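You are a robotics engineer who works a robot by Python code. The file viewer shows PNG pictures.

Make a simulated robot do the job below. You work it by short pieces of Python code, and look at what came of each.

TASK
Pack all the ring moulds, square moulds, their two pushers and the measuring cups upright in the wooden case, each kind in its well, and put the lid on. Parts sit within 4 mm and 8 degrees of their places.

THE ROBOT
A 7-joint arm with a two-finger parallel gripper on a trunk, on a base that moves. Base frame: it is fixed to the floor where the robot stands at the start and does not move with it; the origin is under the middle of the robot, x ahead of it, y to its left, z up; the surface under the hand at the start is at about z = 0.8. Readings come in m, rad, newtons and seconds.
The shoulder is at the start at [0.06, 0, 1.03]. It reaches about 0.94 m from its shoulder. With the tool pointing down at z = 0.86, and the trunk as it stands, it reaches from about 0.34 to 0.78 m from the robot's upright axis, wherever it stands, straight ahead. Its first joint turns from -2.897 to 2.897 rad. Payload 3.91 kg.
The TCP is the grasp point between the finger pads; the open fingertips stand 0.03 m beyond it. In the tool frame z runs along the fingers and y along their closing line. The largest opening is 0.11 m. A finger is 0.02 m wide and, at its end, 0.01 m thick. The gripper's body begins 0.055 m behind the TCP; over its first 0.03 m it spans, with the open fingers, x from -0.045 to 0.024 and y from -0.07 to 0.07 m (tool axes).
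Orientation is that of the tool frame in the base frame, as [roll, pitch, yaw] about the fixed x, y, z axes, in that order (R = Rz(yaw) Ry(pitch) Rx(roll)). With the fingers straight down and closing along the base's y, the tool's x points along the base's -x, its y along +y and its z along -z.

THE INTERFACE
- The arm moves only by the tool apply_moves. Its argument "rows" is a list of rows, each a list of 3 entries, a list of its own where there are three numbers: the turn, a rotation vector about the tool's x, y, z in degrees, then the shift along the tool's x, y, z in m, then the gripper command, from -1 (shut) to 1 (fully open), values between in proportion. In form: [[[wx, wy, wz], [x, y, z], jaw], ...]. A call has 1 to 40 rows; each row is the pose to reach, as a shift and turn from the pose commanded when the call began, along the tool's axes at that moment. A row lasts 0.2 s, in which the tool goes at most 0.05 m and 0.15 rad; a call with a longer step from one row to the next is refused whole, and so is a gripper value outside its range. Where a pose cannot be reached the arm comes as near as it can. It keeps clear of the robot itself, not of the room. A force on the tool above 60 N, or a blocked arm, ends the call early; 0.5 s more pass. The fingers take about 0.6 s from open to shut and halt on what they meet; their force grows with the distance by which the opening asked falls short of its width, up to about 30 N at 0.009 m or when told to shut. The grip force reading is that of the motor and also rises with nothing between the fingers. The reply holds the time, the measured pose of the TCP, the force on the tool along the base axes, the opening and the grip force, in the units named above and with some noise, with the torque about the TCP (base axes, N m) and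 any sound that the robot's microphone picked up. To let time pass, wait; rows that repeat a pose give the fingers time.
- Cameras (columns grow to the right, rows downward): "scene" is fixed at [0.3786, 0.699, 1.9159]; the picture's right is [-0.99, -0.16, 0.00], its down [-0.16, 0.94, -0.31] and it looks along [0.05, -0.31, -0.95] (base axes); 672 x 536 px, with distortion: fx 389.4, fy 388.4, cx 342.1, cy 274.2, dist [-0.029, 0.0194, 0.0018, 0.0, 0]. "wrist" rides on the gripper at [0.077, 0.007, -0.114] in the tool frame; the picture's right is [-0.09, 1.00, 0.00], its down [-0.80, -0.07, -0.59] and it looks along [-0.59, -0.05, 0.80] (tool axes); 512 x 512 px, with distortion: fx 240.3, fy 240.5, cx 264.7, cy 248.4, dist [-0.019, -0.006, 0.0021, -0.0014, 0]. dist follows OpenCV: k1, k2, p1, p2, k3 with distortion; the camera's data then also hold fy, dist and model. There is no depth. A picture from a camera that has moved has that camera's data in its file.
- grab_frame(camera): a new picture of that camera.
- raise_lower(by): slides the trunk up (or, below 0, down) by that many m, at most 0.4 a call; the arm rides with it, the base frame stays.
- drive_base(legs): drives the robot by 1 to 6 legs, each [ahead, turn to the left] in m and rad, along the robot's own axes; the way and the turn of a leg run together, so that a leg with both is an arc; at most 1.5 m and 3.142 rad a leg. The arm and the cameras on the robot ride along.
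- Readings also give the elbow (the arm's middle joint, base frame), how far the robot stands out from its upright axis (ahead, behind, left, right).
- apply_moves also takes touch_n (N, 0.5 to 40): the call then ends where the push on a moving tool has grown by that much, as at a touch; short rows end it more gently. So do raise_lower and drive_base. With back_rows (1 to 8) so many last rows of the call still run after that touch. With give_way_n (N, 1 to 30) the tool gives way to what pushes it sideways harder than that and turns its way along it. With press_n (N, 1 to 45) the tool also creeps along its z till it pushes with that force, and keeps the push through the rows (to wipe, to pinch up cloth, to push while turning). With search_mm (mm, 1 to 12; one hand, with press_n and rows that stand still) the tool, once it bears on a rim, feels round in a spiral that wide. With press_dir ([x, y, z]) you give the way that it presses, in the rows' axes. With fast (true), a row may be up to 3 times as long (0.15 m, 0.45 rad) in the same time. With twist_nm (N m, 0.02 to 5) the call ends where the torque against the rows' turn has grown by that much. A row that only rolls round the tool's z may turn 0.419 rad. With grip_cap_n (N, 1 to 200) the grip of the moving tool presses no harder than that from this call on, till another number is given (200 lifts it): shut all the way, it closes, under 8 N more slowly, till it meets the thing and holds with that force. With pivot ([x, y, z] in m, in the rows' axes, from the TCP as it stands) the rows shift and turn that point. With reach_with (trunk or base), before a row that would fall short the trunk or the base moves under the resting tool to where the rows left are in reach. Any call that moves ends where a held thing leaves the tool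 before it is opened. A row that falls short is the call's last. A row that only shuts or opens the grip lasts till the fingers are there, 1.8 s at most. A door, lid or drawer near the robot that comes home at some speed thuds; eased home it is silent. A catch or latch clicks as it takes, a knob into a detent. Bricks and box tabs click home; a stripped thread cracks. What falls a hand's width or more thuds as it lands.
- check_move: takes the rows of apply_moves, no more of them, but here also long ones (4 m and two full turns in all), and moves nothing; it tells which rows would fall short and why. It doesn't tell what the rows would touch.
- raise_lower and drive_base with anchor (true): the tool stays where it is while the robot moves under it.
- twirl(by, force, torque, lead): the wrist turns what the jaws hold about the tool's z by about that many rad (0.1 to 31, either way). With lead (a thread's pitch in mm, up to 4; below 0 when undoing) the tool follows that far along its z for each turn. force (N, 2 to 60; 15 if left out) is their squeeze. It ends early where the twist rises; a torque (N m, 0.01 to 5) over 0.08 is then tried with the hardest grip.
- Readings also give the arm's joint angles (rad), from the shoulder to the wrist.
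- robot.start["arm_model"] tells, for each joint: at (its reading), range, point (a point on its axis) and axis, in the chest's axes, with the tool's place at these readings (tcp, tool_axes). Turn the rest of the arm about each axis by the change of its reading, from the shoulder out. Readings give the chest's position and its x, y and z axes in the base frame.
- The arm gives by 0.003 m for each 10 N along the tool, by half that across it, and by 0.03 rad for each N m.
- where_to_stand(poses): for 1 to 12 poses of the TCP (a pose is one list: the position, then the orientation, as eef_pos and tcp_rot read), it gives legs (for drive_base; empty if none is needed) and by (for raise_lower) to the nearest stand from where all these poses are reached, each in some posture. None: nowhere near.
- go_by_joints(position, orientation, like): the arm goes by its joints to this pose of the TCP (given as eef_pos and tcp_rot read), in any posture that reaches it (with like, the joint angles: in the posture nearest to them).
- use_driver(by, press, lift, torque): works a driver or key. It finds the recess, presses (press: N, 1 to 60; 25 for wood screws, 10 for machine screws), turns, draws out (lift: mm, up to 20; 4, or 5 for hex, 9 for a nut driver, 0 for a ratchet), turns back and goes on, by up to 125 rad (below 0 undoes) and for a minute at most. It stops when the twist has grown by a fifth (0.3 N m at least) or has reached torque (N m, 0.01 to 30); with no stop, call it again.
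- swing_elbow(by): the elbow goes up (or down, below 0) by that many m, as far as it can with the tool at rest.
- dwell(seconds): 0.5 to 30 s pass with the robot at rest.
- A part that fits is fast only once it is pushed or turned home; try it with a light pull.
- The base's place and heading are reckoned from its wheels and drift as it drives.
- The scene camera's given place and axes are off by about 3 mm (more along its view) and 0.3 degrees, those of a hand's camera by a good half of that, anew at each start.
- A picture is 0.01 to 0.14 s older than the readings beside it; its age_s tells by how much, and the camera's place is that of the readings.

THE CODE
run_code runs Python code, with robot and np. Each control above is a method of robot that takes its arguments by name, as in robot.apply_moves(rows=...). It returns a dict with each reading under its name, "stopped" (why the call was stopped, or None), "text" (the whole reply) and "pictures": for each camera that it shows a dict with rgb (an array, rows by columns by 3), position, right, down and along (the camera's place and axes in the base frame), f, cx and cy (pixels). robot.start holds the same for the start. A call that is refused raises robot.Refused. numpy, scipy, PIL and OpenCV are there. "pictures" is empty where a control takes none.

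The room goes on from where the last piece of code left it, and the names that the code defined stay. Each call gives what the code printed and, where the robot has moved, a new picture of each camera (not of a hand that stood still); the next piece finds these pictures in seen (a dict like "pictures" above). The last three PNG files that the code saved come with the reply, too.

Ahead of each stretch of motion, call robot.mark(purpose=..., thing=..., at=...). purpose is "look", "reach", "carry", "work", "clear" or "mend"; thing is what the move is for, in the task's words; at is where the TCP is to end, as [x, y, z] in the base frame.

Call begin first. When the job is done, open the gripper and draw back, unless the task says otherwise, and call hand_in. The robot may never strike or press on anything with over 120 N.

Request:
begin()

```text
The code runs in /workdir/runs/start0.
clock: 0.0
eef_pos: [0.2863, 0.3647, 1.0891]
tcp_rot: [3.142, 0.0, 3.141]
ft_force: [0.0, 0.5, -0.3]
wrist_torque: [0.02, -0.01, -0.01]
grip_width: 0.1101
grasp_force: 0.1
joint angles: [-0.897, 0.15, 0.129, 1.833, -0.021, 1.161, 1.033]
elbow: [0.1132, 0.0763, 1.3981]
trunk travel left (down, up): [-0.475, 0.135]
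robot x, y, heading: [-0.0012, 0.0045, -0.002]
stands out: [0.341, 0.25, 0.435, 0.258]
chest position: [-0.0004, 0.0006, 1.0299]
chest axes: [[1.0, 0.0, 0.0], [0.0, 1.0, -0.0002], [0.0, 0.0002, 1.0]]
at 0 s; pictures: scene, wrist
```

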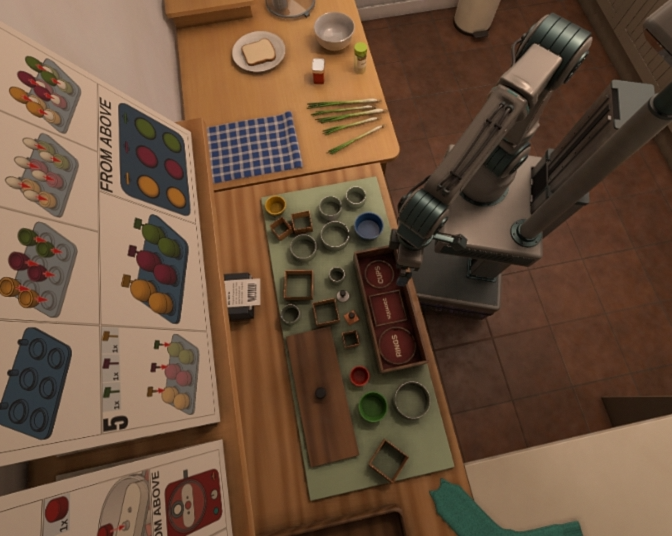

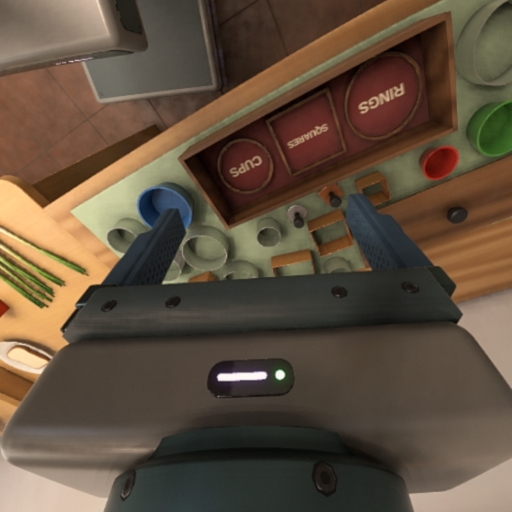

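```python
import numpy as np, cv2, os
from PIL import Image
print(robot.start.keys())
for k,v in robot.start.items():
    if k not in('pictures',): print(k, v)
for c,p in robot.start['pictures'].items():
    print(c,{k:v for k,v in p.items() if k!='rgb'})
s=robot.start['pictures']['scene']['rgb']
Image.fromarray(s[160:510,240:480]).resize((960,1400),Image.BICUBIC).save('s0.png')
Image.fromarray(robot.start['pictures']['wrist']['rgb']).resize((1280,1280),Image.BICUBIC).save('w0.png')
```

```text
dict_keys(['stopped', 'text', 'clock', 'eef_pos', 'tcp_rot', 'ft_force', 'wrist_torque', 'grip_width', 'grasp_force', 'joint angles', 'elbow', 'trunk travel left (down, up)', 'robot x, y, heading', 'stands out', 'chest position', 'chest axes', 'pictures', 'arm_model'])
stopped None
text clock: 0.0
eef_pos: [0.2863, 0.3647, 1.0891]
tcp_rot: [3.142, 0.0, 3.141]
ft_force: [0.0, 0.5, -0.3]
wrist_torque: [0.02, -0.01, -0.01]
grip_width: 0.1101
grasp_force: 0.1
joint angles: [-0.897, 0.15, 0.129, 1.833, -0.021, 1.161, 1.033]
elbow: [0.1132, 0.0763, 1.3981]
trunk travel left (down, up): [-0.475, 0.135]
robot x, y, heading: [-0.0012, 0.0045, -0.002]
stands out: [0.341, 0.25, 0.435, 0.258]
chest position: [-0.0004, 0.0006, 1.0299]
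chest axes: [[1.0, 0.0, 0.0], [0.0, 1.0, -0.0002], [0.0, 0.0002, 1.0]]
clock 0.0
eef_pos [0.2863, 0.3647, 1.0891]
tcp_rot [3.142, 0.0, 3.141]
ft_force [0.0, 0.5, -0.3]
wrist_torque [0.02, -0.01, -0.01]
grip_width 0.1101
grasp_force 0.1
joint angles [-0.897, 0.15, 0.129, 1.833, -0.021, 1.161, 1.033]
elbow [0.1132, 0.0763, 1.3981]
trunk travel left (down, up) [-0.475, 0.135]
robot x, y, heading [-0.0012, 0.0045, -0.002]
stands out [0.341, 0.25, 0.435, 0.258]
chest position [-0.0004, 0.0006, 1.0299]
chest axes [[1.0, 0.0, 0.0], [0.0, 1.0, -0.0002], [0.0, 0.0002, 1.0]]
arm_model {'at': [-0.8978, 0.14957, 0.12846, 1.83277, -0.02077, 1.16047, 1.03323], 'range': [[-2.86234, 2.86234], [-1.46608, 2.05949], [-2.56563, 2.56563], [0.03491, 2.56563], [-2.86234, 2.86234], [-2.00713, 2.00713], [-3.00197, 3.00197]], 'point': [[0.06, -0.0002, -0.1599], [0.06, -0.0002, 0.0001], [0.0706, 0.0131, 0.1128], [0.1146, 0.076, 0.3703], [0.1756, 0.1768, 0.3603], [0.2873, 0.3643, 0.2654], [0.2873, 0.3643, 0.1954]], 'axis': [[0.0, 0.0002, -1.0], [-0.7819, 0.6233, 0.0001], [0.0928, 0.1163, 0.9889], [-0.8545, 0.5191, 0.0192], [0.4696, 0.7878, -0.3986], [-0.8589, 0.5121, 0.0001], [0.0001, 0.0002, -1.0]], 'slides': [False, False, False, False, False, False, False], 'tcp': [0.2873, 0.3643, 0.0604], 'tool_axes': [[-1.0, 0.0, -0.0001], [0.0, 1.0, 0.0002], [0.0001, 0.0002, -1.0]]}
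scene {'position': array([0.3786, 0.699 , 1.9159]), 'right': array([-0.9864, -0.1646,  0.    ]), 'down': array([-0.1565,  0.9378, -0.31  ]), 'along': array([ 0.051 , -0.3058, -0.9507]), 'f': 389.4, 'cx': 342.1, 'cy': 274.2, 'fy': 388.4, 'dist': array([-0.029 ,  0.0194,  0.0018,  0.    ,  0.    ]), 'model': 'radial', 'age_s': 0.05}
wrist {'position': array([0.2104, 0.3707, 1.2039]), 'right': array([ 8.740e-02,  9.962e-01, -3.000e-04]), 'down': array([ 0.8009, -0.0701,  0.5948]), 'along': array([ 0.5925, -0.0522, -0.8039]), 'f': 240.3, 'cx': 264.7, 'cy': 248.4, 'fy': 240.5, 'dist': array([-0.019 , -0.006 ,  0.0021, -0.0014,  0.    ]), 'model': 'radial', 'age_s': 0.053}
at 0 s; pictures: s0.png, w0.png
```

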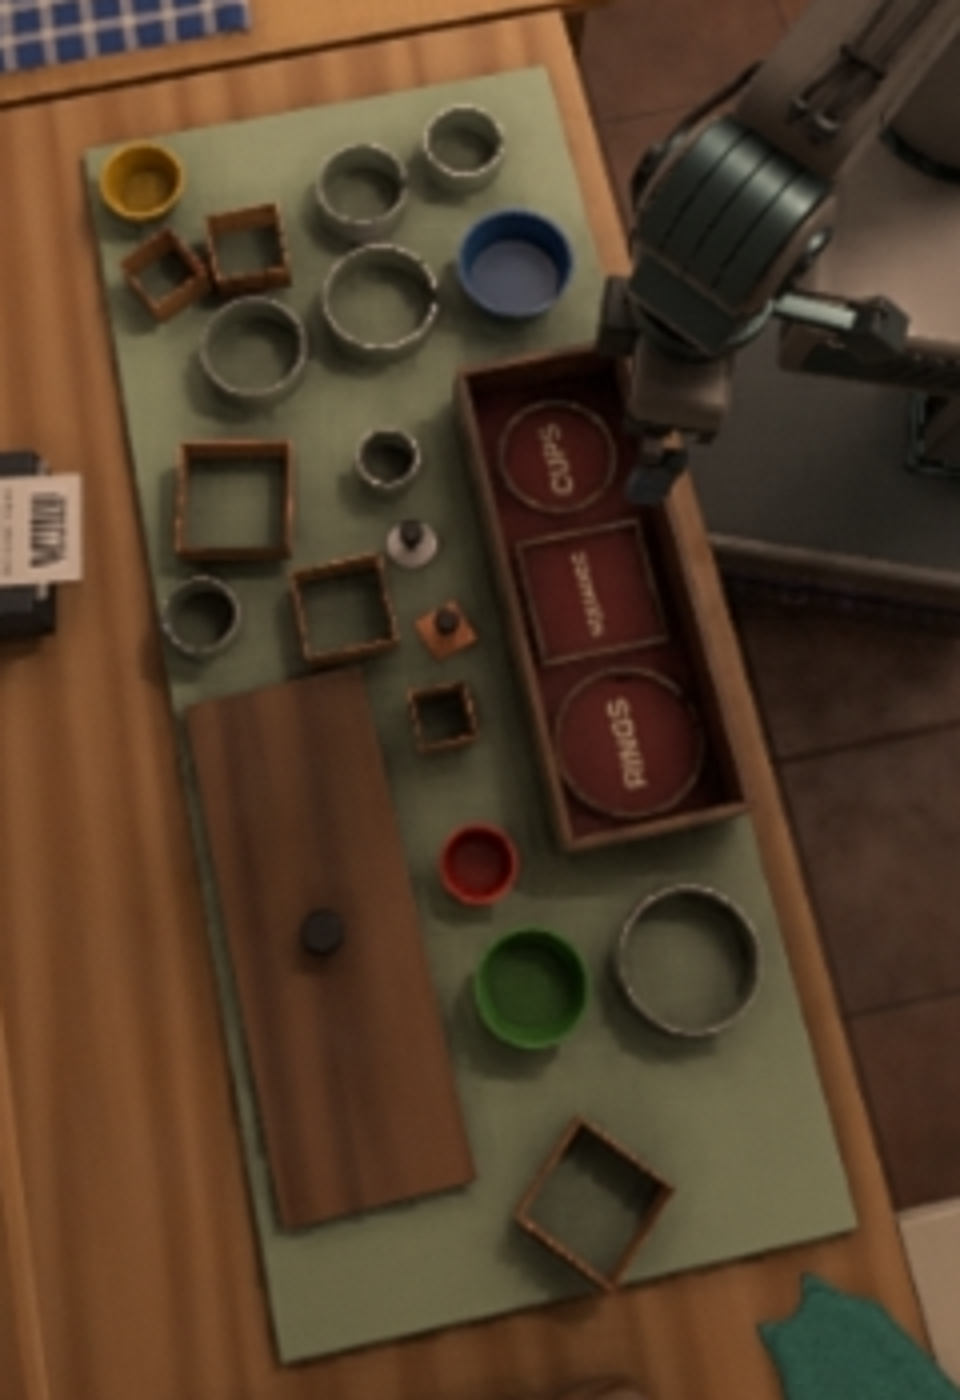

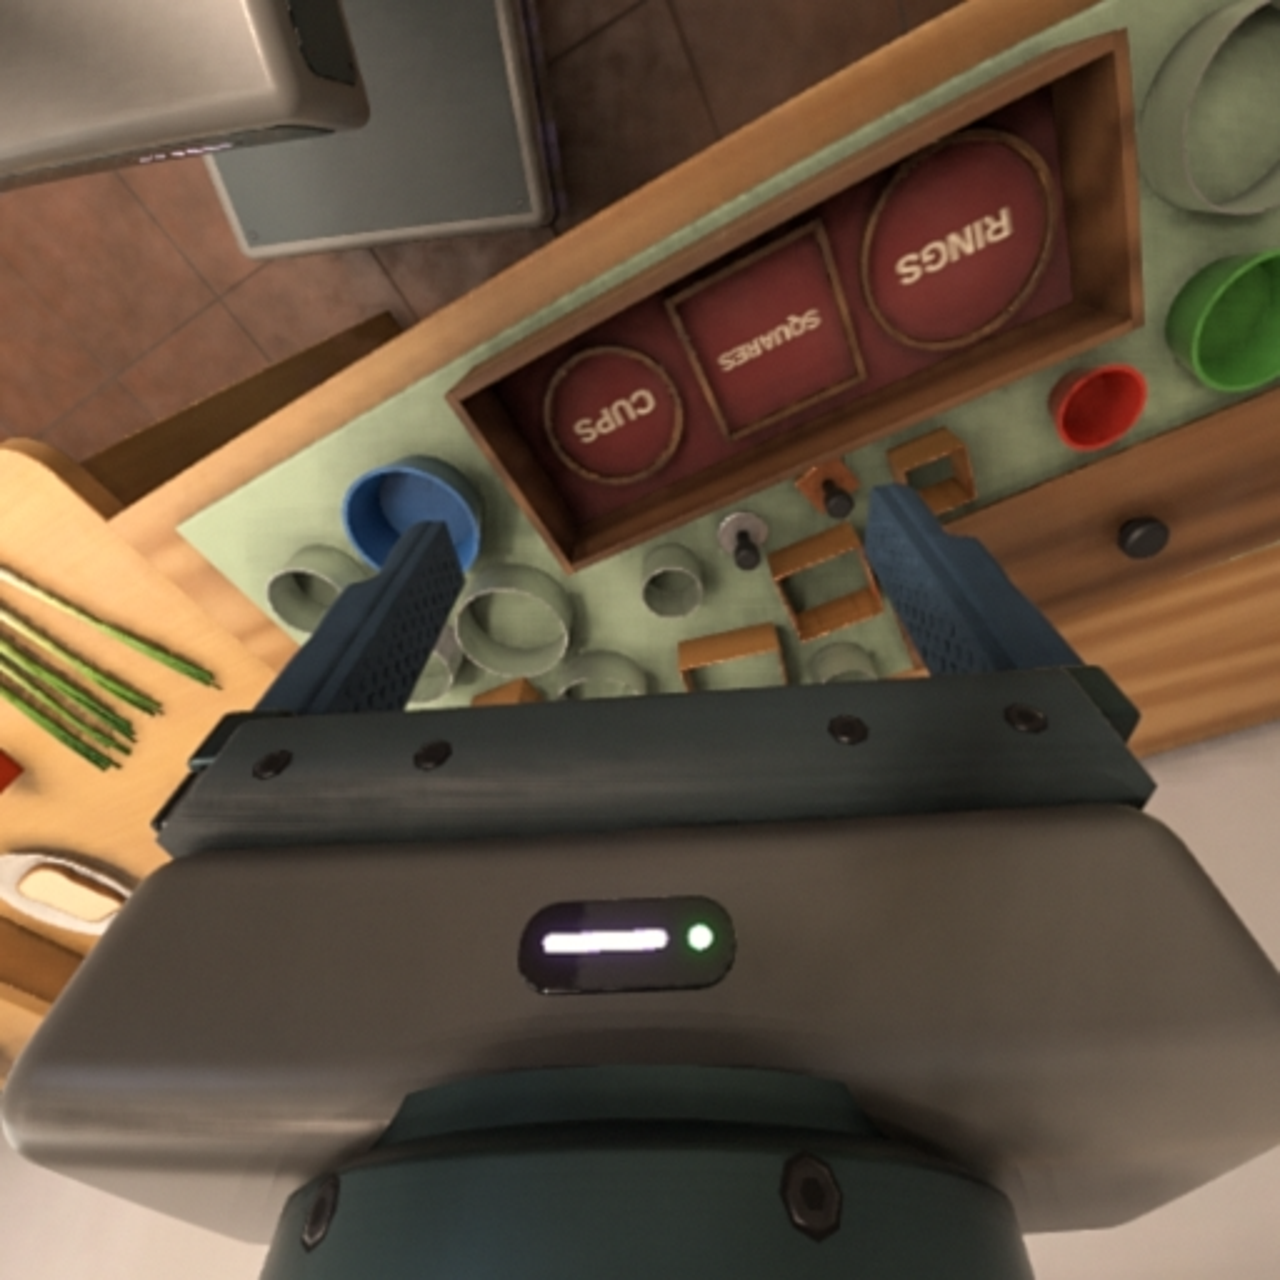

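```python
import time
def grab(cam,n=8):
    ims=[];P=None
    for i in range(n):
        r=robot.grab_frame(camera=cam); P=r['pictures'][cam]; ims.append(P['rgb'].astype(np.float32))
    Q=dict(P); Q['rgb']=np.mean(ims,0); Q['std']=np.std(ims,0).mean()
    return Q
t=time.time()
S0=grab('scene',12); W0=grab('wrist',12)
print(time.time()-t,S0['std'],W0['std'],W0['position'],W0['along'])
def up(P,box,k,name,gamma=0.75):
    x0,y0,x1,y1=box
    im=np.clip(P['rgb'][y0:y1,x0:x1].astype(np.float32)/255,0,1)**gamma
    im=cv2.resize(im,None,fx=k,fy=k,interpolation=cv2.INTER_CUBIC)
    im=np.clip(im*255,0,255).astype(np.uint8)
    if name: Image.fromarray(im).save(name)
    return im
up(S0,(255,175,405,335),8,'a.png');up(S0,(275,320,455,500),7,'b.png');up(W0,(90,0,512,290),3,'c.png')
```

```text
19.405128955841064 0.71642035 4.4006886 [0.2104 0.3707 1.2039] [ 0.5925 -0.0522 -0.8039]
at 0 s; pictures: a.png, b.png, c.png
```

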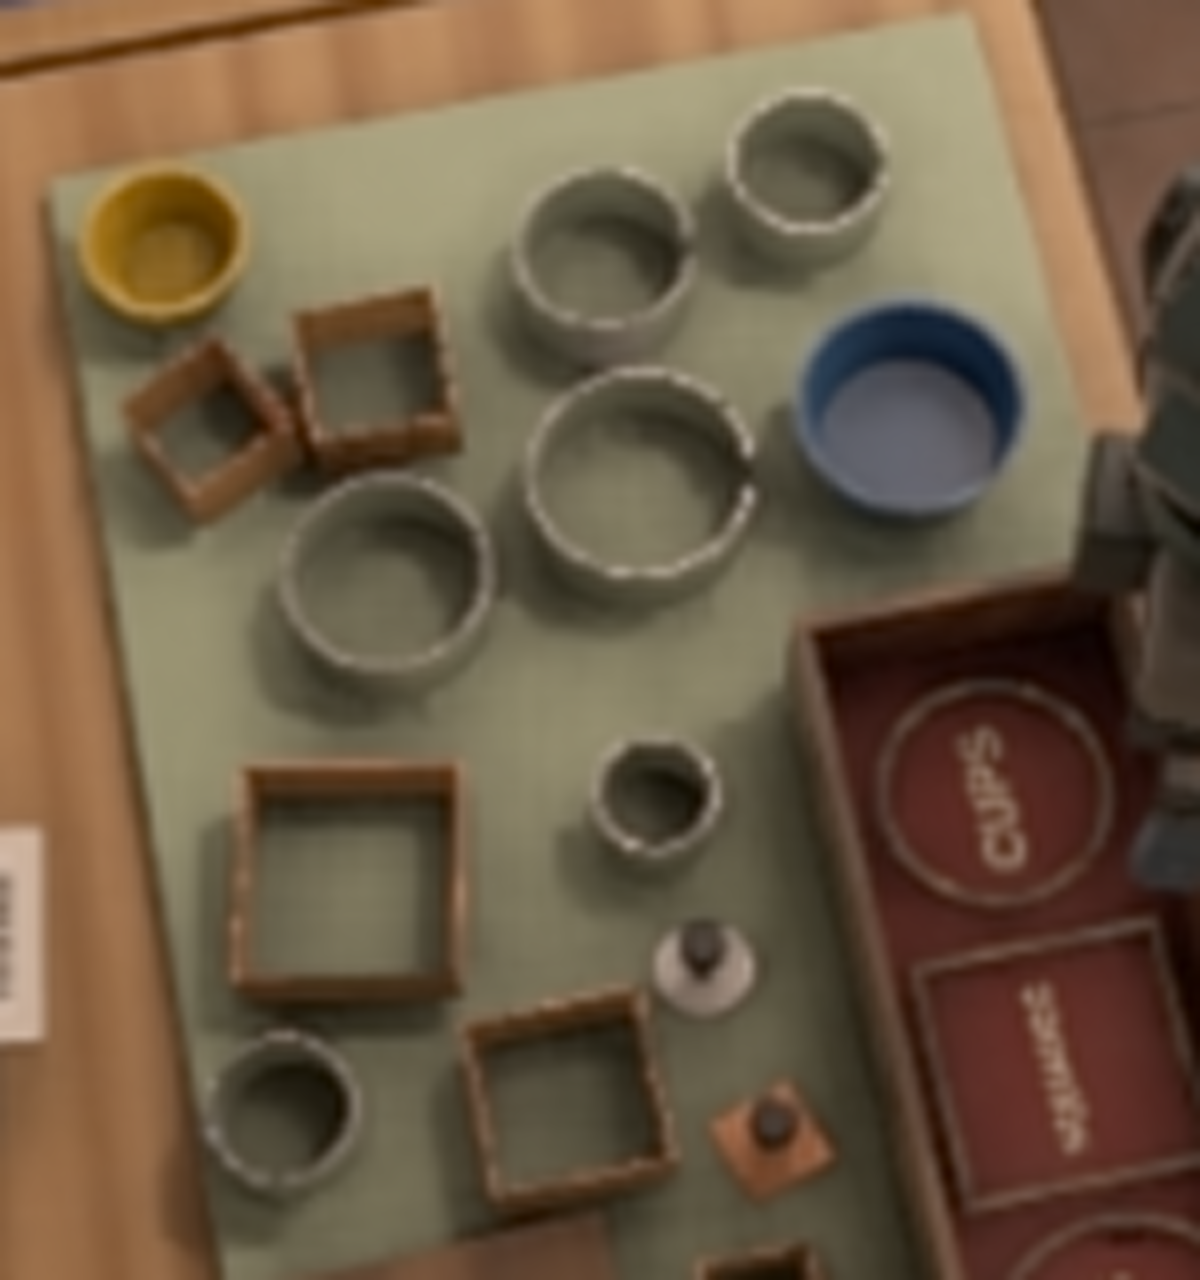

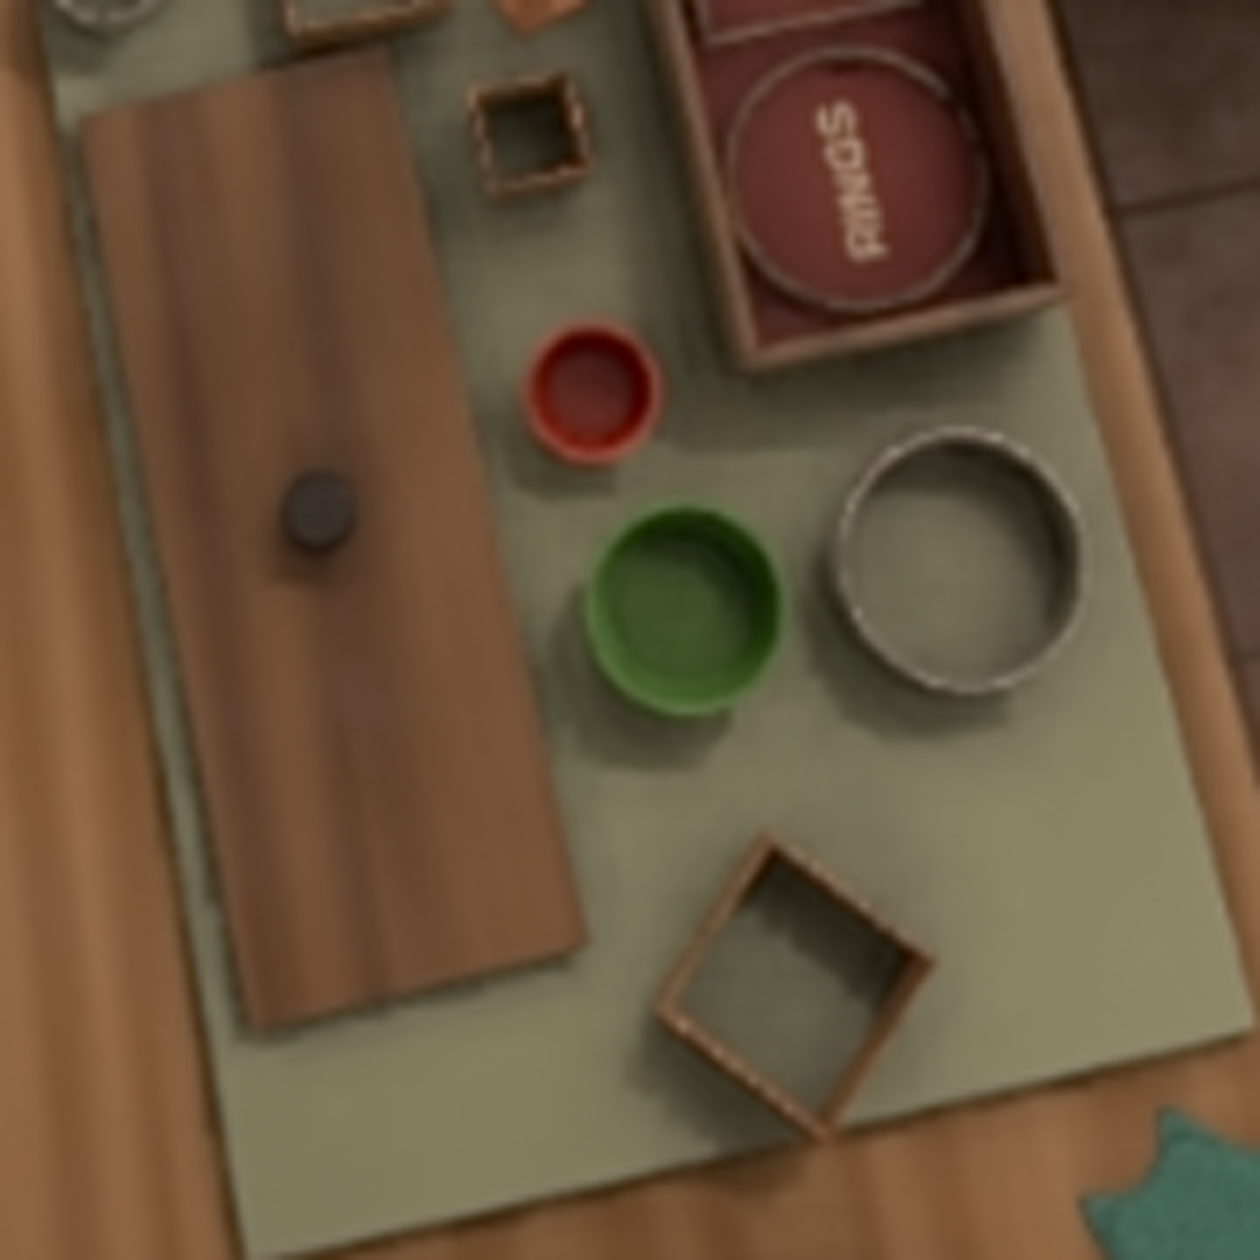

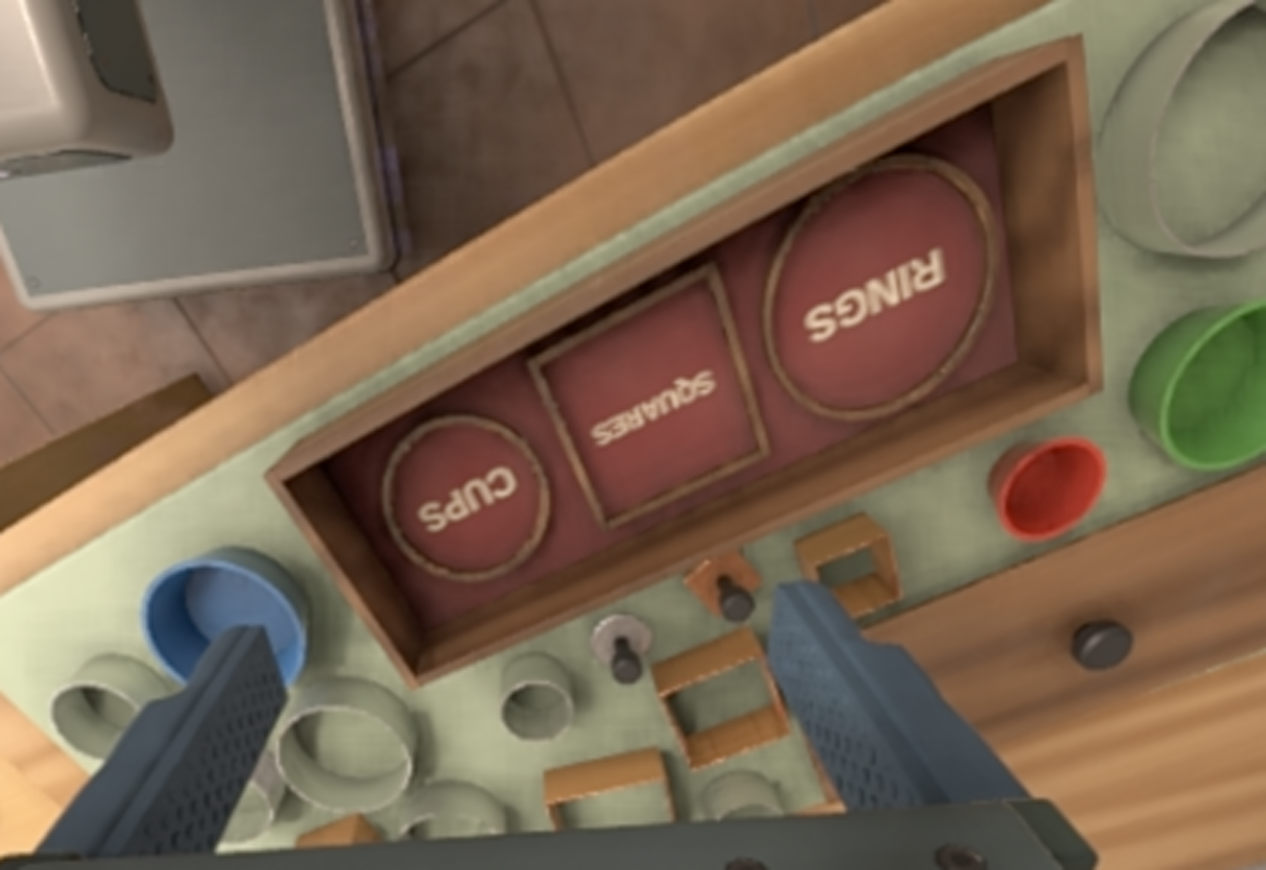

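```python
from scipy.spatial.transform import Rotation as Rot
from scipy.optimize import least_squares
from scipy import ndimage as ndi
np.set_printoptions(precision=4,suppress=True,linewidth=150)
def Kof(P): return np.array([[P['f'],0,P['cx']],[0,P['fy'],P['cy']],[0,0,1.]])
def Rof(P):
    M=np.array([P['right'],P['down'],P['along']],float); u,s,vt=np.linalg.svd(M); return u@vt
def proj(P,X):
    X=np.atleast_2d(X); c=(X-P['position'])@Rof(P).T
    x=c[:,0]/c[:,2];y=c[:,1]/c[:,2];k1,k2,p1,p2,k3=P['dist'];r2=x*x+y*y
    d=1+k1*r2+k2*r2*r2+k3*r2**3
    xd=x*d+2*p1*x*y+p2*(r2+2*x*x); yd=y*d+p1*(r2+2*y*y)+2*p2*x*y
    return np.c_[P['f']*xd+P['cx'],P['fy']*yd+P['cy']]
def ray(P,uv):
    n=cv2.undistortPoints(np.array(uv,float).reshape(-1,1,2),Kof(P),np.array(P['dist'],float)).reshape(-1,2)
    d=np.c_[n,np.ones(len(n))]@Rof(P); return d/np.linalg.norm(d,axis=1)[:,None]
def onz(P,uv,z):
    d=ray(P,uv); t=(z-P['position'][2])/d[:,2]; return P['position']+d*t[:,None]
def tri(obs):
    A=np.zeros((3,3));b=np.zeros(3);L=[]
    for P,uv in obs:
        d=ray(P,uv)[0];M=np.eye(3)-np.outer(d,d);A+=M;b+=M@P['position'];L.append((M,P['position']))
    X=np.linalg.solve(A,b); return X,[round(float(np.linalg.norm(M@(X-p))),4) for M,p in L]
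def px(u,v,x0,y0,k): return ((u+.5)/k-.5+x0,(v+.5)/k-.5+y0)
a=lambda u,v:px(u,v,255,175,8); b=lambda u,v:px(u,v,275,320,7); c=lambda u,v:px(u,v,90,0,3)
pairs={'B':(a(795,625),c(416,687)),'C':(b(748,372),c(1102,388)),'D':(b(1067,297),c(1082,35)),
'sq1':(a(1158,922),c(531,360)),'sq2':(a(916,971),c(609,524)),'sq3':(a(971,1208),c(766,453)),
'lidknob':(b(319,511),c(1103,647)),'pR':(a(704,940),c(627,668)),'pS':(a(773,1122),c(737,605)),
'red':(b(593,392),c(1052,488)),'blue':(a(910,408),c(224,627)),'r1':(a(655,797),c(537,712)),'r6':(a(641,471),c(344,757)),
'pRb':(a(704,968),c(621,641)),'sqc':(a(676,1162),c(751,662)),'matc':(a(970,12),px(178,528,0,0,2.5))}
for k,(s,w) in pairs.items(): print(k,*tri([(S0,s),(W0,w)]))
```

```text
B [0.4118 0.293  0.8698] [0.0004, 0.0004]
C [0.2879 0.6134 0.869 ] [0.0008, 0.0008]
D [0.1714 0.5666 0.8706] [0.0025, 0.0025]
sq1 [0.2647 0.3685 0.8257] [0.0005, 0.0005]
sq2 [0.3479 0.4023 0.8252] [0.002, 0.002]
sq3 [0.3171 0.4836 0.8245] [0.0006, 0.0006]
lidknob [0.4385 0.6889 0.8374] [0.0011, 0.0011]
pR [0.4249 0.4091 0.8462] [0.0017, 0.0017]
pS [0.3905 0.4695 0.8456] [0.0011, 0.0011]
red [0.3425 0.6282 0.8361] [0.0012, 0.0012]
blue [0.3835 0.1834 0.8342] [0.0002, 0.0002]
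r1 [0.4524 0.3564 0.8419] [0.0002, 0.0002]
r6 [0.4798 0.2291 0.8369] [0.0014, 0.0014]
pRb [0.425  0.4098 0.8126] [0.001, 0.001]
sqc [0.425  0.4847 0.8426] [0.0038, 0.0038]
matc [ 0.3855 -0.0119  0.803 ] [0.0009, 0.0009]
at 0 s; pictures: none, as the robot has not moved
```

```python
def ortho(P,z,x0,x1,y0,y1,res,gamma=0.75):
    # picture: right = -y ... use: col = +x, row = -y (view from above)
    xs=np.arange(x0,x1,res); ys=np.arange(y1,y0,-res)
    X,Y=np.meshgrid(xs,ys); uv=proj(P,np.c_[X.ravel(),Y.ravel(),np.full(X.size,z)]).astype(np.float32)
    im=cv2.remap(P['rgb'].astype(np.float32),uv[:,0].reshape(X.shape),uv[:,1].reshape(X.shape),cv2.INTER_CUBIC)
    return np.clip((np.clip(im/255,0,1)**gamma)*255,0,255).astype(np.uint8)
def circ(cx,cy,r,z,n=90):
    t=np.linspace(0,2*np.pi,n,endpoint=False); return np.c_[cx+r*np.cos(t),cy+r*np.sin(t),np.full(n,z)]
def rect(cx,cy,hx,hy,ang,z,n=20,m=1.0):
    t=np.linspace(-m,m,n);o=np.ones(n)
    p=np.r_[np.c_[o*hx,t*hy],np.c_[-t*hx,o*hy],np.c_[-o*hx,-t*hy],np.c_[t*hx,-o*hy]]
    A=np.radians(ang);R=np.array([[np.cos(A),-np.sin(A)],[np.sin(A),np.cos(A)]])
    p=p@R.T+[cx,cy]; return np.c_[p,np.full(len(p),z)]
def fitcirc(P,pts,z):
    X=onz(P,pts,z)[:,:2]; s=least_squares(lambda q:np.hypot(*(X-q[:2]).T)-q[2],[*X.mean(0),.03]); return s.x
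def fitsq(P,pts,z):
    X=onz(P,pts,z)[:,:2]; m=X.mean(0); v=(X-m)@[1,1j]; ang=np.degrees(np.angle(np.sum(-v**4)))/4
    return np.array([*m,np.abs(v).mean()/2**.5,ang])
ZT=0.840
rp={'r3':[a(808,91),a(884,160),a(808,230),a(732,160)],'r4':[a(603,171),a(688,248),a(603,326),a(517,248)],
'r6':[a(641,371),a(751,471),a(641,573),a(530,471)],'r5':[a(386,475),a(488,571),a(386,668),a(285,571)],
'r1':[a(655,739),a(716,797),a(655,854),a(594,797)],'r2':[a(283,1037),a(355,1107),a(283,1178),a(212,1107)],
'r7':[b(960,431),b(1079,559),b(960,688),b(841,559)],
'yellow':[a(163,160),a(247,243),a(163,326),a(79,243)],'blue':[a(910,296),a(1028,408),a(910,518),a(793,408)],
'red':[b(593,316),b(665,392),b(593,467),b(523,392)],'green':[b(685,505),b(786,610),b(685,717),b(584,610)]}
obj={}
for k,v in rp.items(): obj[k]=fitcirc(S0,v,ZT if k[1].isdigit() else 0.835); print(k,obj[k],'D=%.1f'%(obj[k][2]*2000))
sp={'s2':[a(215,342),a(292,418),a(200,490),a(128,410)],'s3':[a(297,318),a(432,290),a(458,417),a(320,444)],
's6':[a(245,768),a(460,768),a(458,980),a(236,980)],'s4':[a(468,1028),a(640,992),a(673,1160),a(495,1198)],
's1':[b(473,95),b(568,77),b(587,172),b(491,190)],'s5':[b(768,840),b(928,962),b(824,1132),b(663,1010)]}
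for k,v in sp.items(): obj[k]=fitsq(S0,v,ZT); print(k,obj[k],'side=%.1f'%(obj[k][2]*2000))
print('wellR',fitcirc(S0,[b(857,50),b(985,178),b(857,306),b(730,178)],0.825))
print('wellC',fitcirc(S0,[a(996,683),a(1108,793),a(996,903),a(884,793)],0.825))
print('wellS',fitsq(W0,[c(531,360),c(609,524),c(766,453),c(712,266)],0.825))
print('lid',onz(S0,[b(78,120),b(385,48),b(587,940),b(252,1028)],0.817))
print('case',onz(W0,[c(266,473),c(416,687),c(1102,388),c(1082,35)],0.870))
im=ortho(S0,0.84,0.12,0.70,0.0,0.9,0.0006)
Image.fromarray(im).save('o.png')
```

```text
r3 [0.438  0.0874 0.0302] D=60.4
r4 [0.5104 0.1385 0.0333] D=66.6
r6 [0.4799 0.2289 0.0416] D=83.2
r5 [0.5663 0.2844 0.0383] D=76.7
r1 [0.4526 0.3553 0.0221] D=44.2
r2 [0.5621 0.4905 0.0253] D=50.6
r7 [0.1982 0.6654 0.0456] D=91.2
yellow [0.6799 0.1613 0.0345] D=69.0
blue [0.3835 0.1829 0.0457] D=91.4
red [0.3433 0.6271 0.0278] D=55.6
green [0.2973 0.7007 0.038 ] D=75.9
s2 [  0.6453   0.2327   0.022  -38.3087] side=44.0
s3 [ 0.5864  0.2026  0.0269 21.6636] side=53.7
s6 [0.5563 0.4021 0.0397 9.7573] side=79.4
s4 [ 0.4638  0.4692  0.0312 20.864 ] side=62.4
s1 [ 0.3833  0.5339  0.0191 20.135 ] side=38.2
s5 [  0.2401   0.8217   0.0345 -25.9395] side=69.1
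wellR [0.2521 0.5271 0.0508]
wellC [0.33   0.3281 0.0421]
wellS [ 0.2902  0.427   0.044  21.2772]
lid [[0.5639 0.5552 0.817 ]
 [0.4469 0.5059 0.817 ]
 [0.3153 0.8218 0.817 ]
 [0.4318 0.8714 0.817 ]]
case [[0.2931 0.2459 0.87  ]
 [0.4115 0.2935 0.87  ]
 [0.2869 0.6131 0.87  ]
 [0.1688 0.5675 0.87  ]]
at 0 s; pictures: o.png
```

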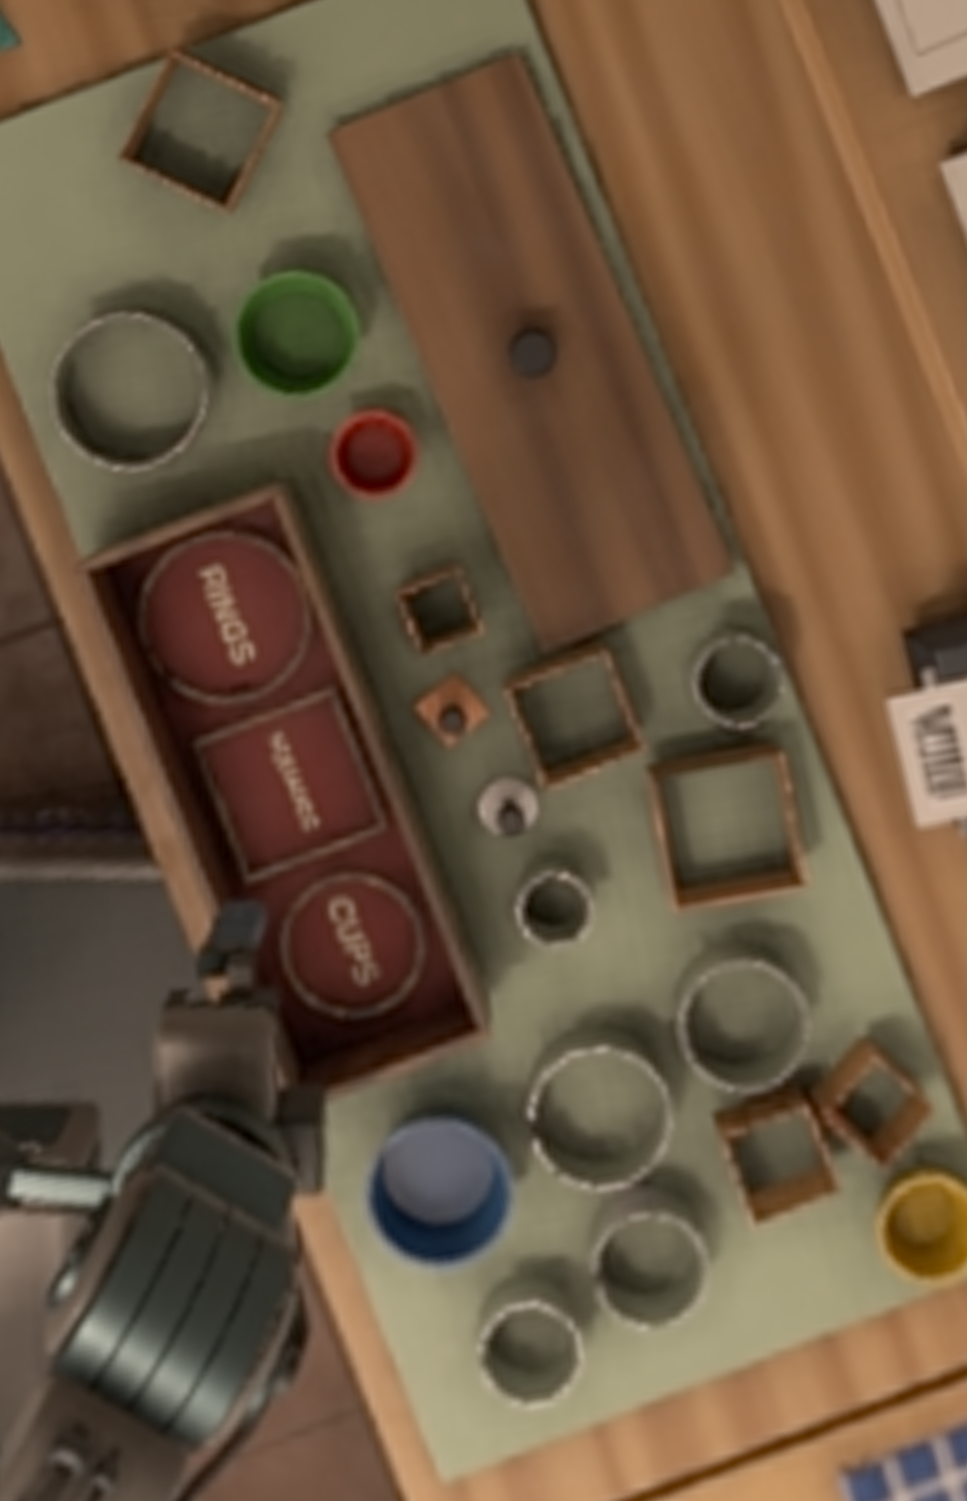

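```python
up(S0,(360,0,672,400),3,'a.png',0.6); up(W0,(0,0,330,230),4,'b.png',0.55)
print('table edge',onz(S0,[(381,163),(440,380),(466,464)],0.80))
d=[np.pi,0,np.pi]
poses=[[.24,.822,.85]+d,[.4385,.689,.85]+d,[.68,.161,.86]+d,[.438,.087,.85]+d,[.33,.328,.87]+d,[.29,.427,.87]+d,[.3835,.183,.85]+d,[.24,.822,.95]+d,[.68,.161,.95]+d,[.4385,.689,.95]+d]
r=robot.where_to_stand(poses=poses); print(r['text'])
```

```text
table edge [[ 0.3749 -0.0676  0.8   ]
 [ 0.1196  0.6005  0.8   ]
 [ 0.0331  0.8021  0.8   ]]
legs: None
by: None
at 0 s; pictures: scene, wrist, a.png, b.png
```

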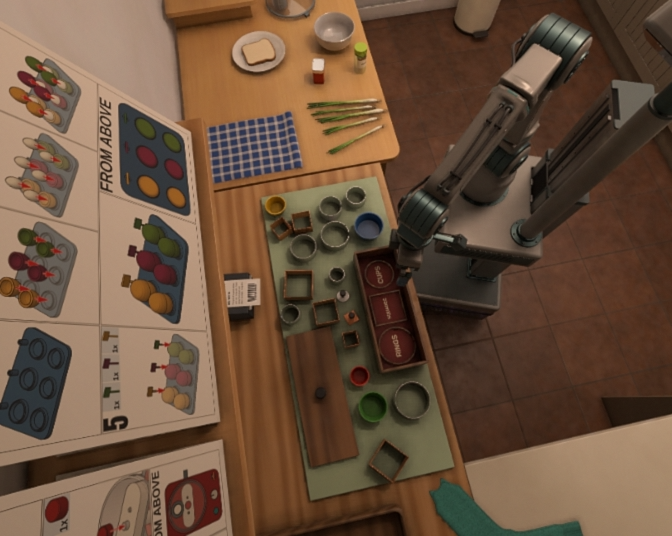

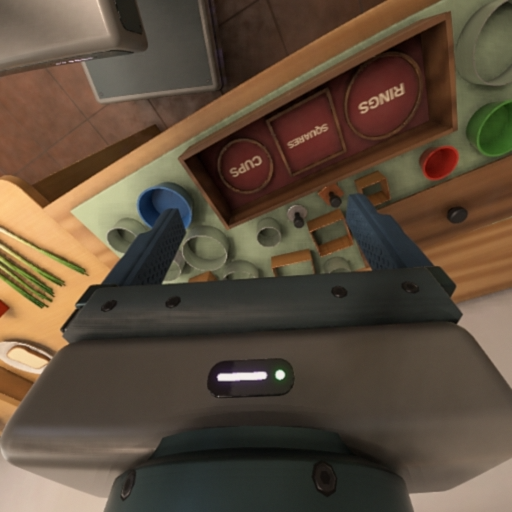

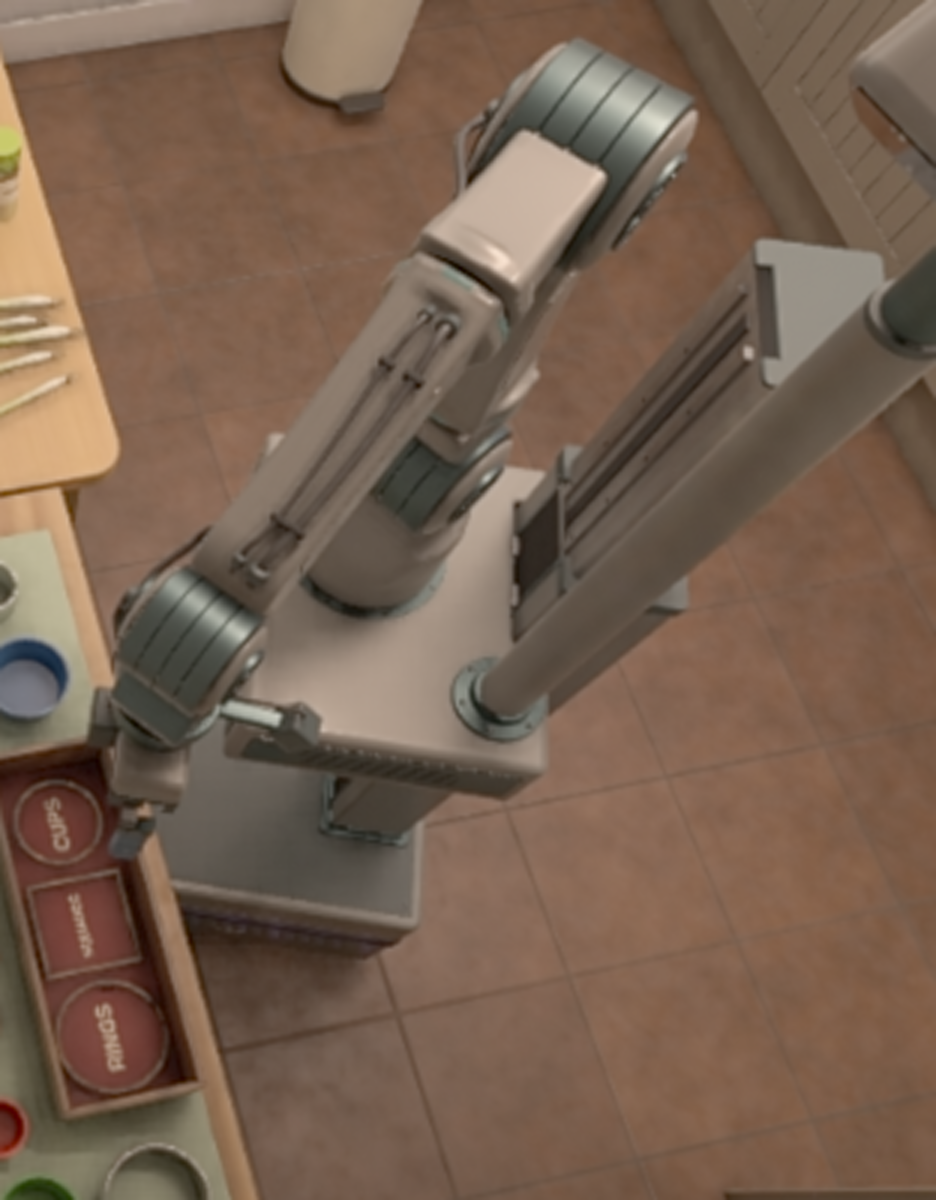

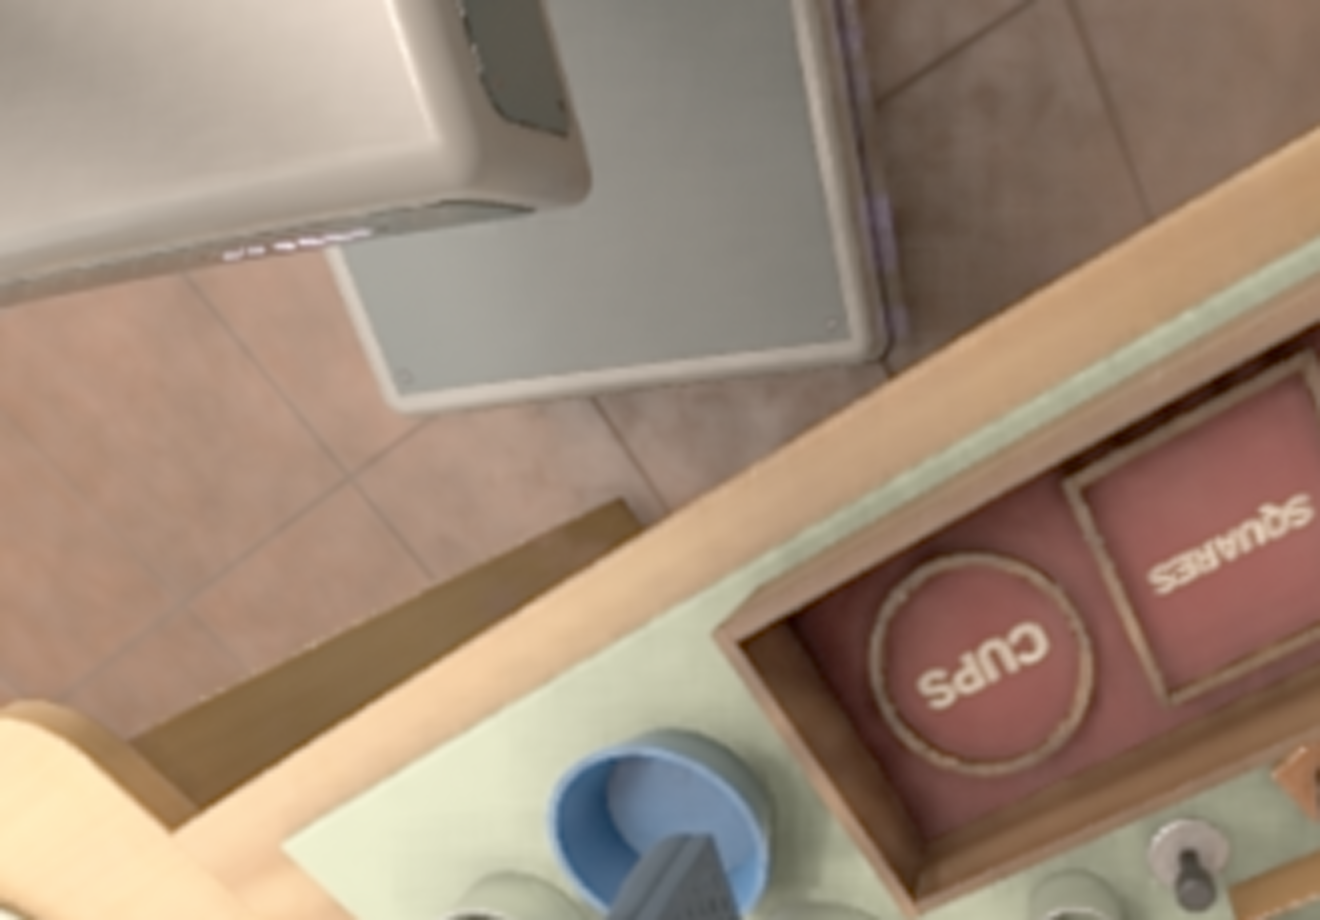

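```python
A3=lambda u,v:px(u,v,360,0,3); B4=lambda u,v:px(u,v,0,0,4)
print('chest FL',tri([(S0,A3(228,728)),(W0,B4(462,165))]))
for z in (0.8,0.85): print(z,onz(S0,[A3(228,728),A3(545,765),A3(545,472),A3(272,435)],z))
for z in (0.15,0.2,0.25): print('base',z,onz(W0,[B4(397,412),B4(875,360)],z),onz(S0,[A3(420,925)],z))
print('leg',onz(W0,[B4(620,497),B4(645,525)],0),onz(W0,[B4(130,740)],0.7),onz(S0,[A3(78,490)],0.75))
print('white counter',onz(S0,[(467,463),(672,420),(604,398),(672,398)],0.85))
def ws(ps):
    r=robot.where_to_stand(poses=ps); print(r['text'].replace('\n',' '))
ws(poses[:7]); ws([poses[i] for i in (0,1,4,5)]); ws([poses[i] for i in (2,3,4,5,6,8)]);ws([poses[i] for i in (0,1,2)]);ws([poses[i] for i in (1,2,3,4,5,6)])
```

```text
chest FL (array([0.1307, 0.094 , 0.6042]), [0.0054, 0.0054])
0.8 [[ 0.1692  0.1893  0.8   ]
 [-0.1573  0.1756  0.8   ]
 [-0.1564 -0.1833  0.8   ]
 [ 0.1516 -0.1799  0.8   ]]
0.85 [[ 0.1786  0.2121  0.85  ]
 [-0.1333  0.1991  0.85  ]
 [-0.1325 -0.1438  0.85  ]
 [ 0.1617 -0.1405  0.85  ]]
base 0.15 [[ 0.2401 -0.2673  0.15  ]
 [ 0.2446  0.1961  0.15  ]] [[-0.2777  0.1734  0.15  ]]
base 0.2 [[ 0.2386 -0.237   0.2   ]
 [ 0.243   0.2044  0.2   ]] [[-0.2591  0.1883  0.2   ]]
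base 0.25 [[ 0.2372 -0.2067  0.25  ]
 [ 0.2414  0.2127  0.25  ]] [[-0.2406  0.2032  0.25  ]]
leg [[ 0.3524 -0.1433  0.    ]
 [ 0.3839 -0.1247  0.    ]] [[ 0.3596 -0.1612  0.7   ]] [[ 0.3586 -0.1046  0.75  ]]
white counter [[ 0.0462  0.7948  0.85  ]
 [-0.4714  0.6064  0.85  ]
 [-0.3001  0.5804  0.85  ]
 [-0.477   0.5506  0.85  ]]
legs: None by: None
legs: [[0.0, -1.326], [-0.3092, 0.0], [0.0, 1.588]] by: 0.0
legs: [] by: 0.0
legs: None by: None
legs: None by: None
at 0 s; pictures: scene, wrist
```

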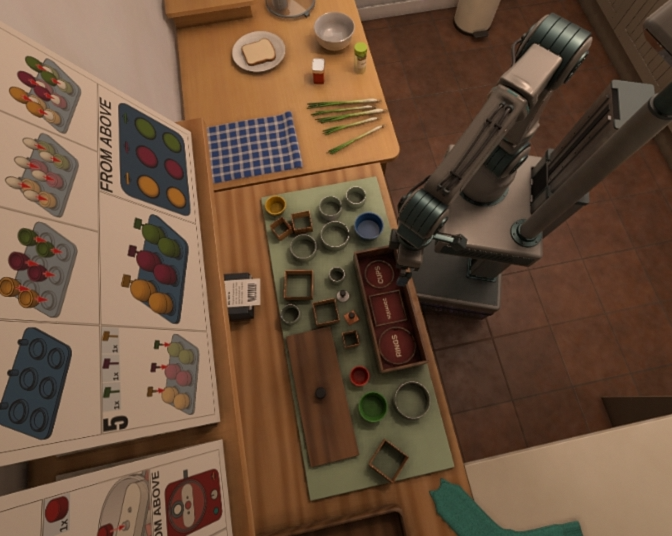

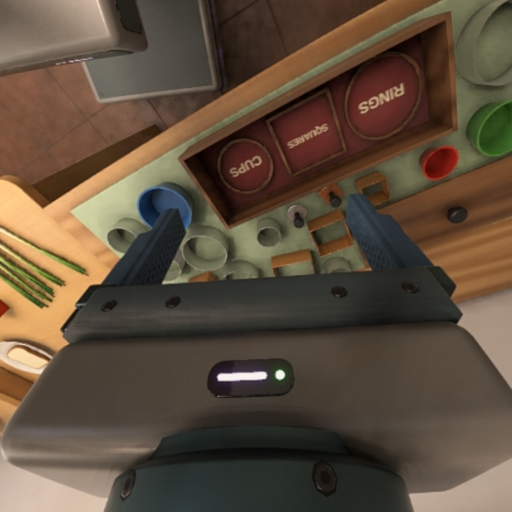

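```python
def simlegs(legs,p=(-0.0012,0.0045,-0.002)):
    x,y,h=p;out=[]
    for L,t in legs:
        for i in range(50):
            h+=t/100;x+=L/50*np.cos(h);y+=L/50*np.sin(h);h+=t/100;out.append((x,y,h))
    return np.array(out)
legs=[[-0.225,0],[0,1.12],[0.255,-0.745]]
T=simlegs(legs); print(T[-1],np.degrees(T[-1,2]))
nrm=np.array([np.cos(np.radians(21.3)),np.sin(np.radians(21.3))])
C=np.array([[.25,.22],[.25,-.22],[-.25,.22],[-.25,-.22]])
allc=np.array([[x,y]+C@np.array([[np.cos(h),np.sin(h)],[-np.sin(h),np.cos(h)]]) for x,y,h in T])
print('max toward table',(allc@nrm)[0].max(),(allc@nrm)[10:].max(),'minx',allc[...,0].min(),'maxy',allc[...,1].max(),'miny',allc[...,1].min())
print('rear cabinets',onz(S0,[(590,20),(630,110),(668,175)],0))
sh=T[-1,:2]+0.06*np.array([np.cos(T[-1,2]),np.sin(T[-1,2])])
for k,v in obj.items(): print(k,round(np.linalg.norm(v[:2]-sh),3),end='; ')
for p in([.4385,.689],[.33,.328],[.29,.427],[.252,.527]): print(np.linalg.norm(p-sh))
```

```text
[-0.0431  0.174   0.373 ] 21.371325758379903
max toward table 0.30939303848118843 0.27327018762957084 minx -0.559208242084451 maxy 0.47056358490588124 miny -0.3280665158366323
rear cabinets [[-0.8594 -1.9645  0.    ]
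 [-1.0747 -1.2499  0.    ]
 [-1.2588 -0.8178  0.    ]]
r3 0.439; r4 0.501; r6 0.468; r5 0.561; r1 0.468; r2 0.623; r7 0.505; yellow 0.668; blue 0.371; red 0.543; green 0.58; s2 0.634; s3 0.574; s6 0.581; s4 0.527; s1 0.502; s5 0.666; 0.6515387215832094
0.3436989343632978
0.36099906926359604
0.4085683792740785
at 0 s; pictures: none, as the robot has not moved
```

```python
robot.mark(purpose="reach",thing="wooden case and moulds (stand facing them)",at=[0.092,0.615,1.089])
r=robot.drive_base(legs=legs); print(r['text'])
```

```text
clock: 6.8
eef_pos: [0.0755, 0.6212, 1.0902]
tcp_rot: [3.14, 0.0, -2.744]
ft_force: [-0.2, -1.0, -0.9]
wrist_torque: [0.0, 0.02, 0.0]
grip_width: 0.1101
grasp_force: 0.0
joint angles: [-0.897, 0.15, 0.129, 1.833, -0.021, 1.161, 1.031]
elbow: [0.0256, 0.2917, 1.3985]
trunk travel left (down, up): [-0.475, 0.135]
robot x, y, heading: [-0.0477, 0.1737, 0.401]
stands out: [0.341, 0.254, 0.435, 0.258]
chest position: [-0.0485, 0.1744, 1.0296]
chest axes: [[0.922, 0.3872, -0.0002], [-0.3872, 0.922, -0.0002], [0.0001, 0.0002, 1.0]]
at 7 s; pictures: scene, wrist
```

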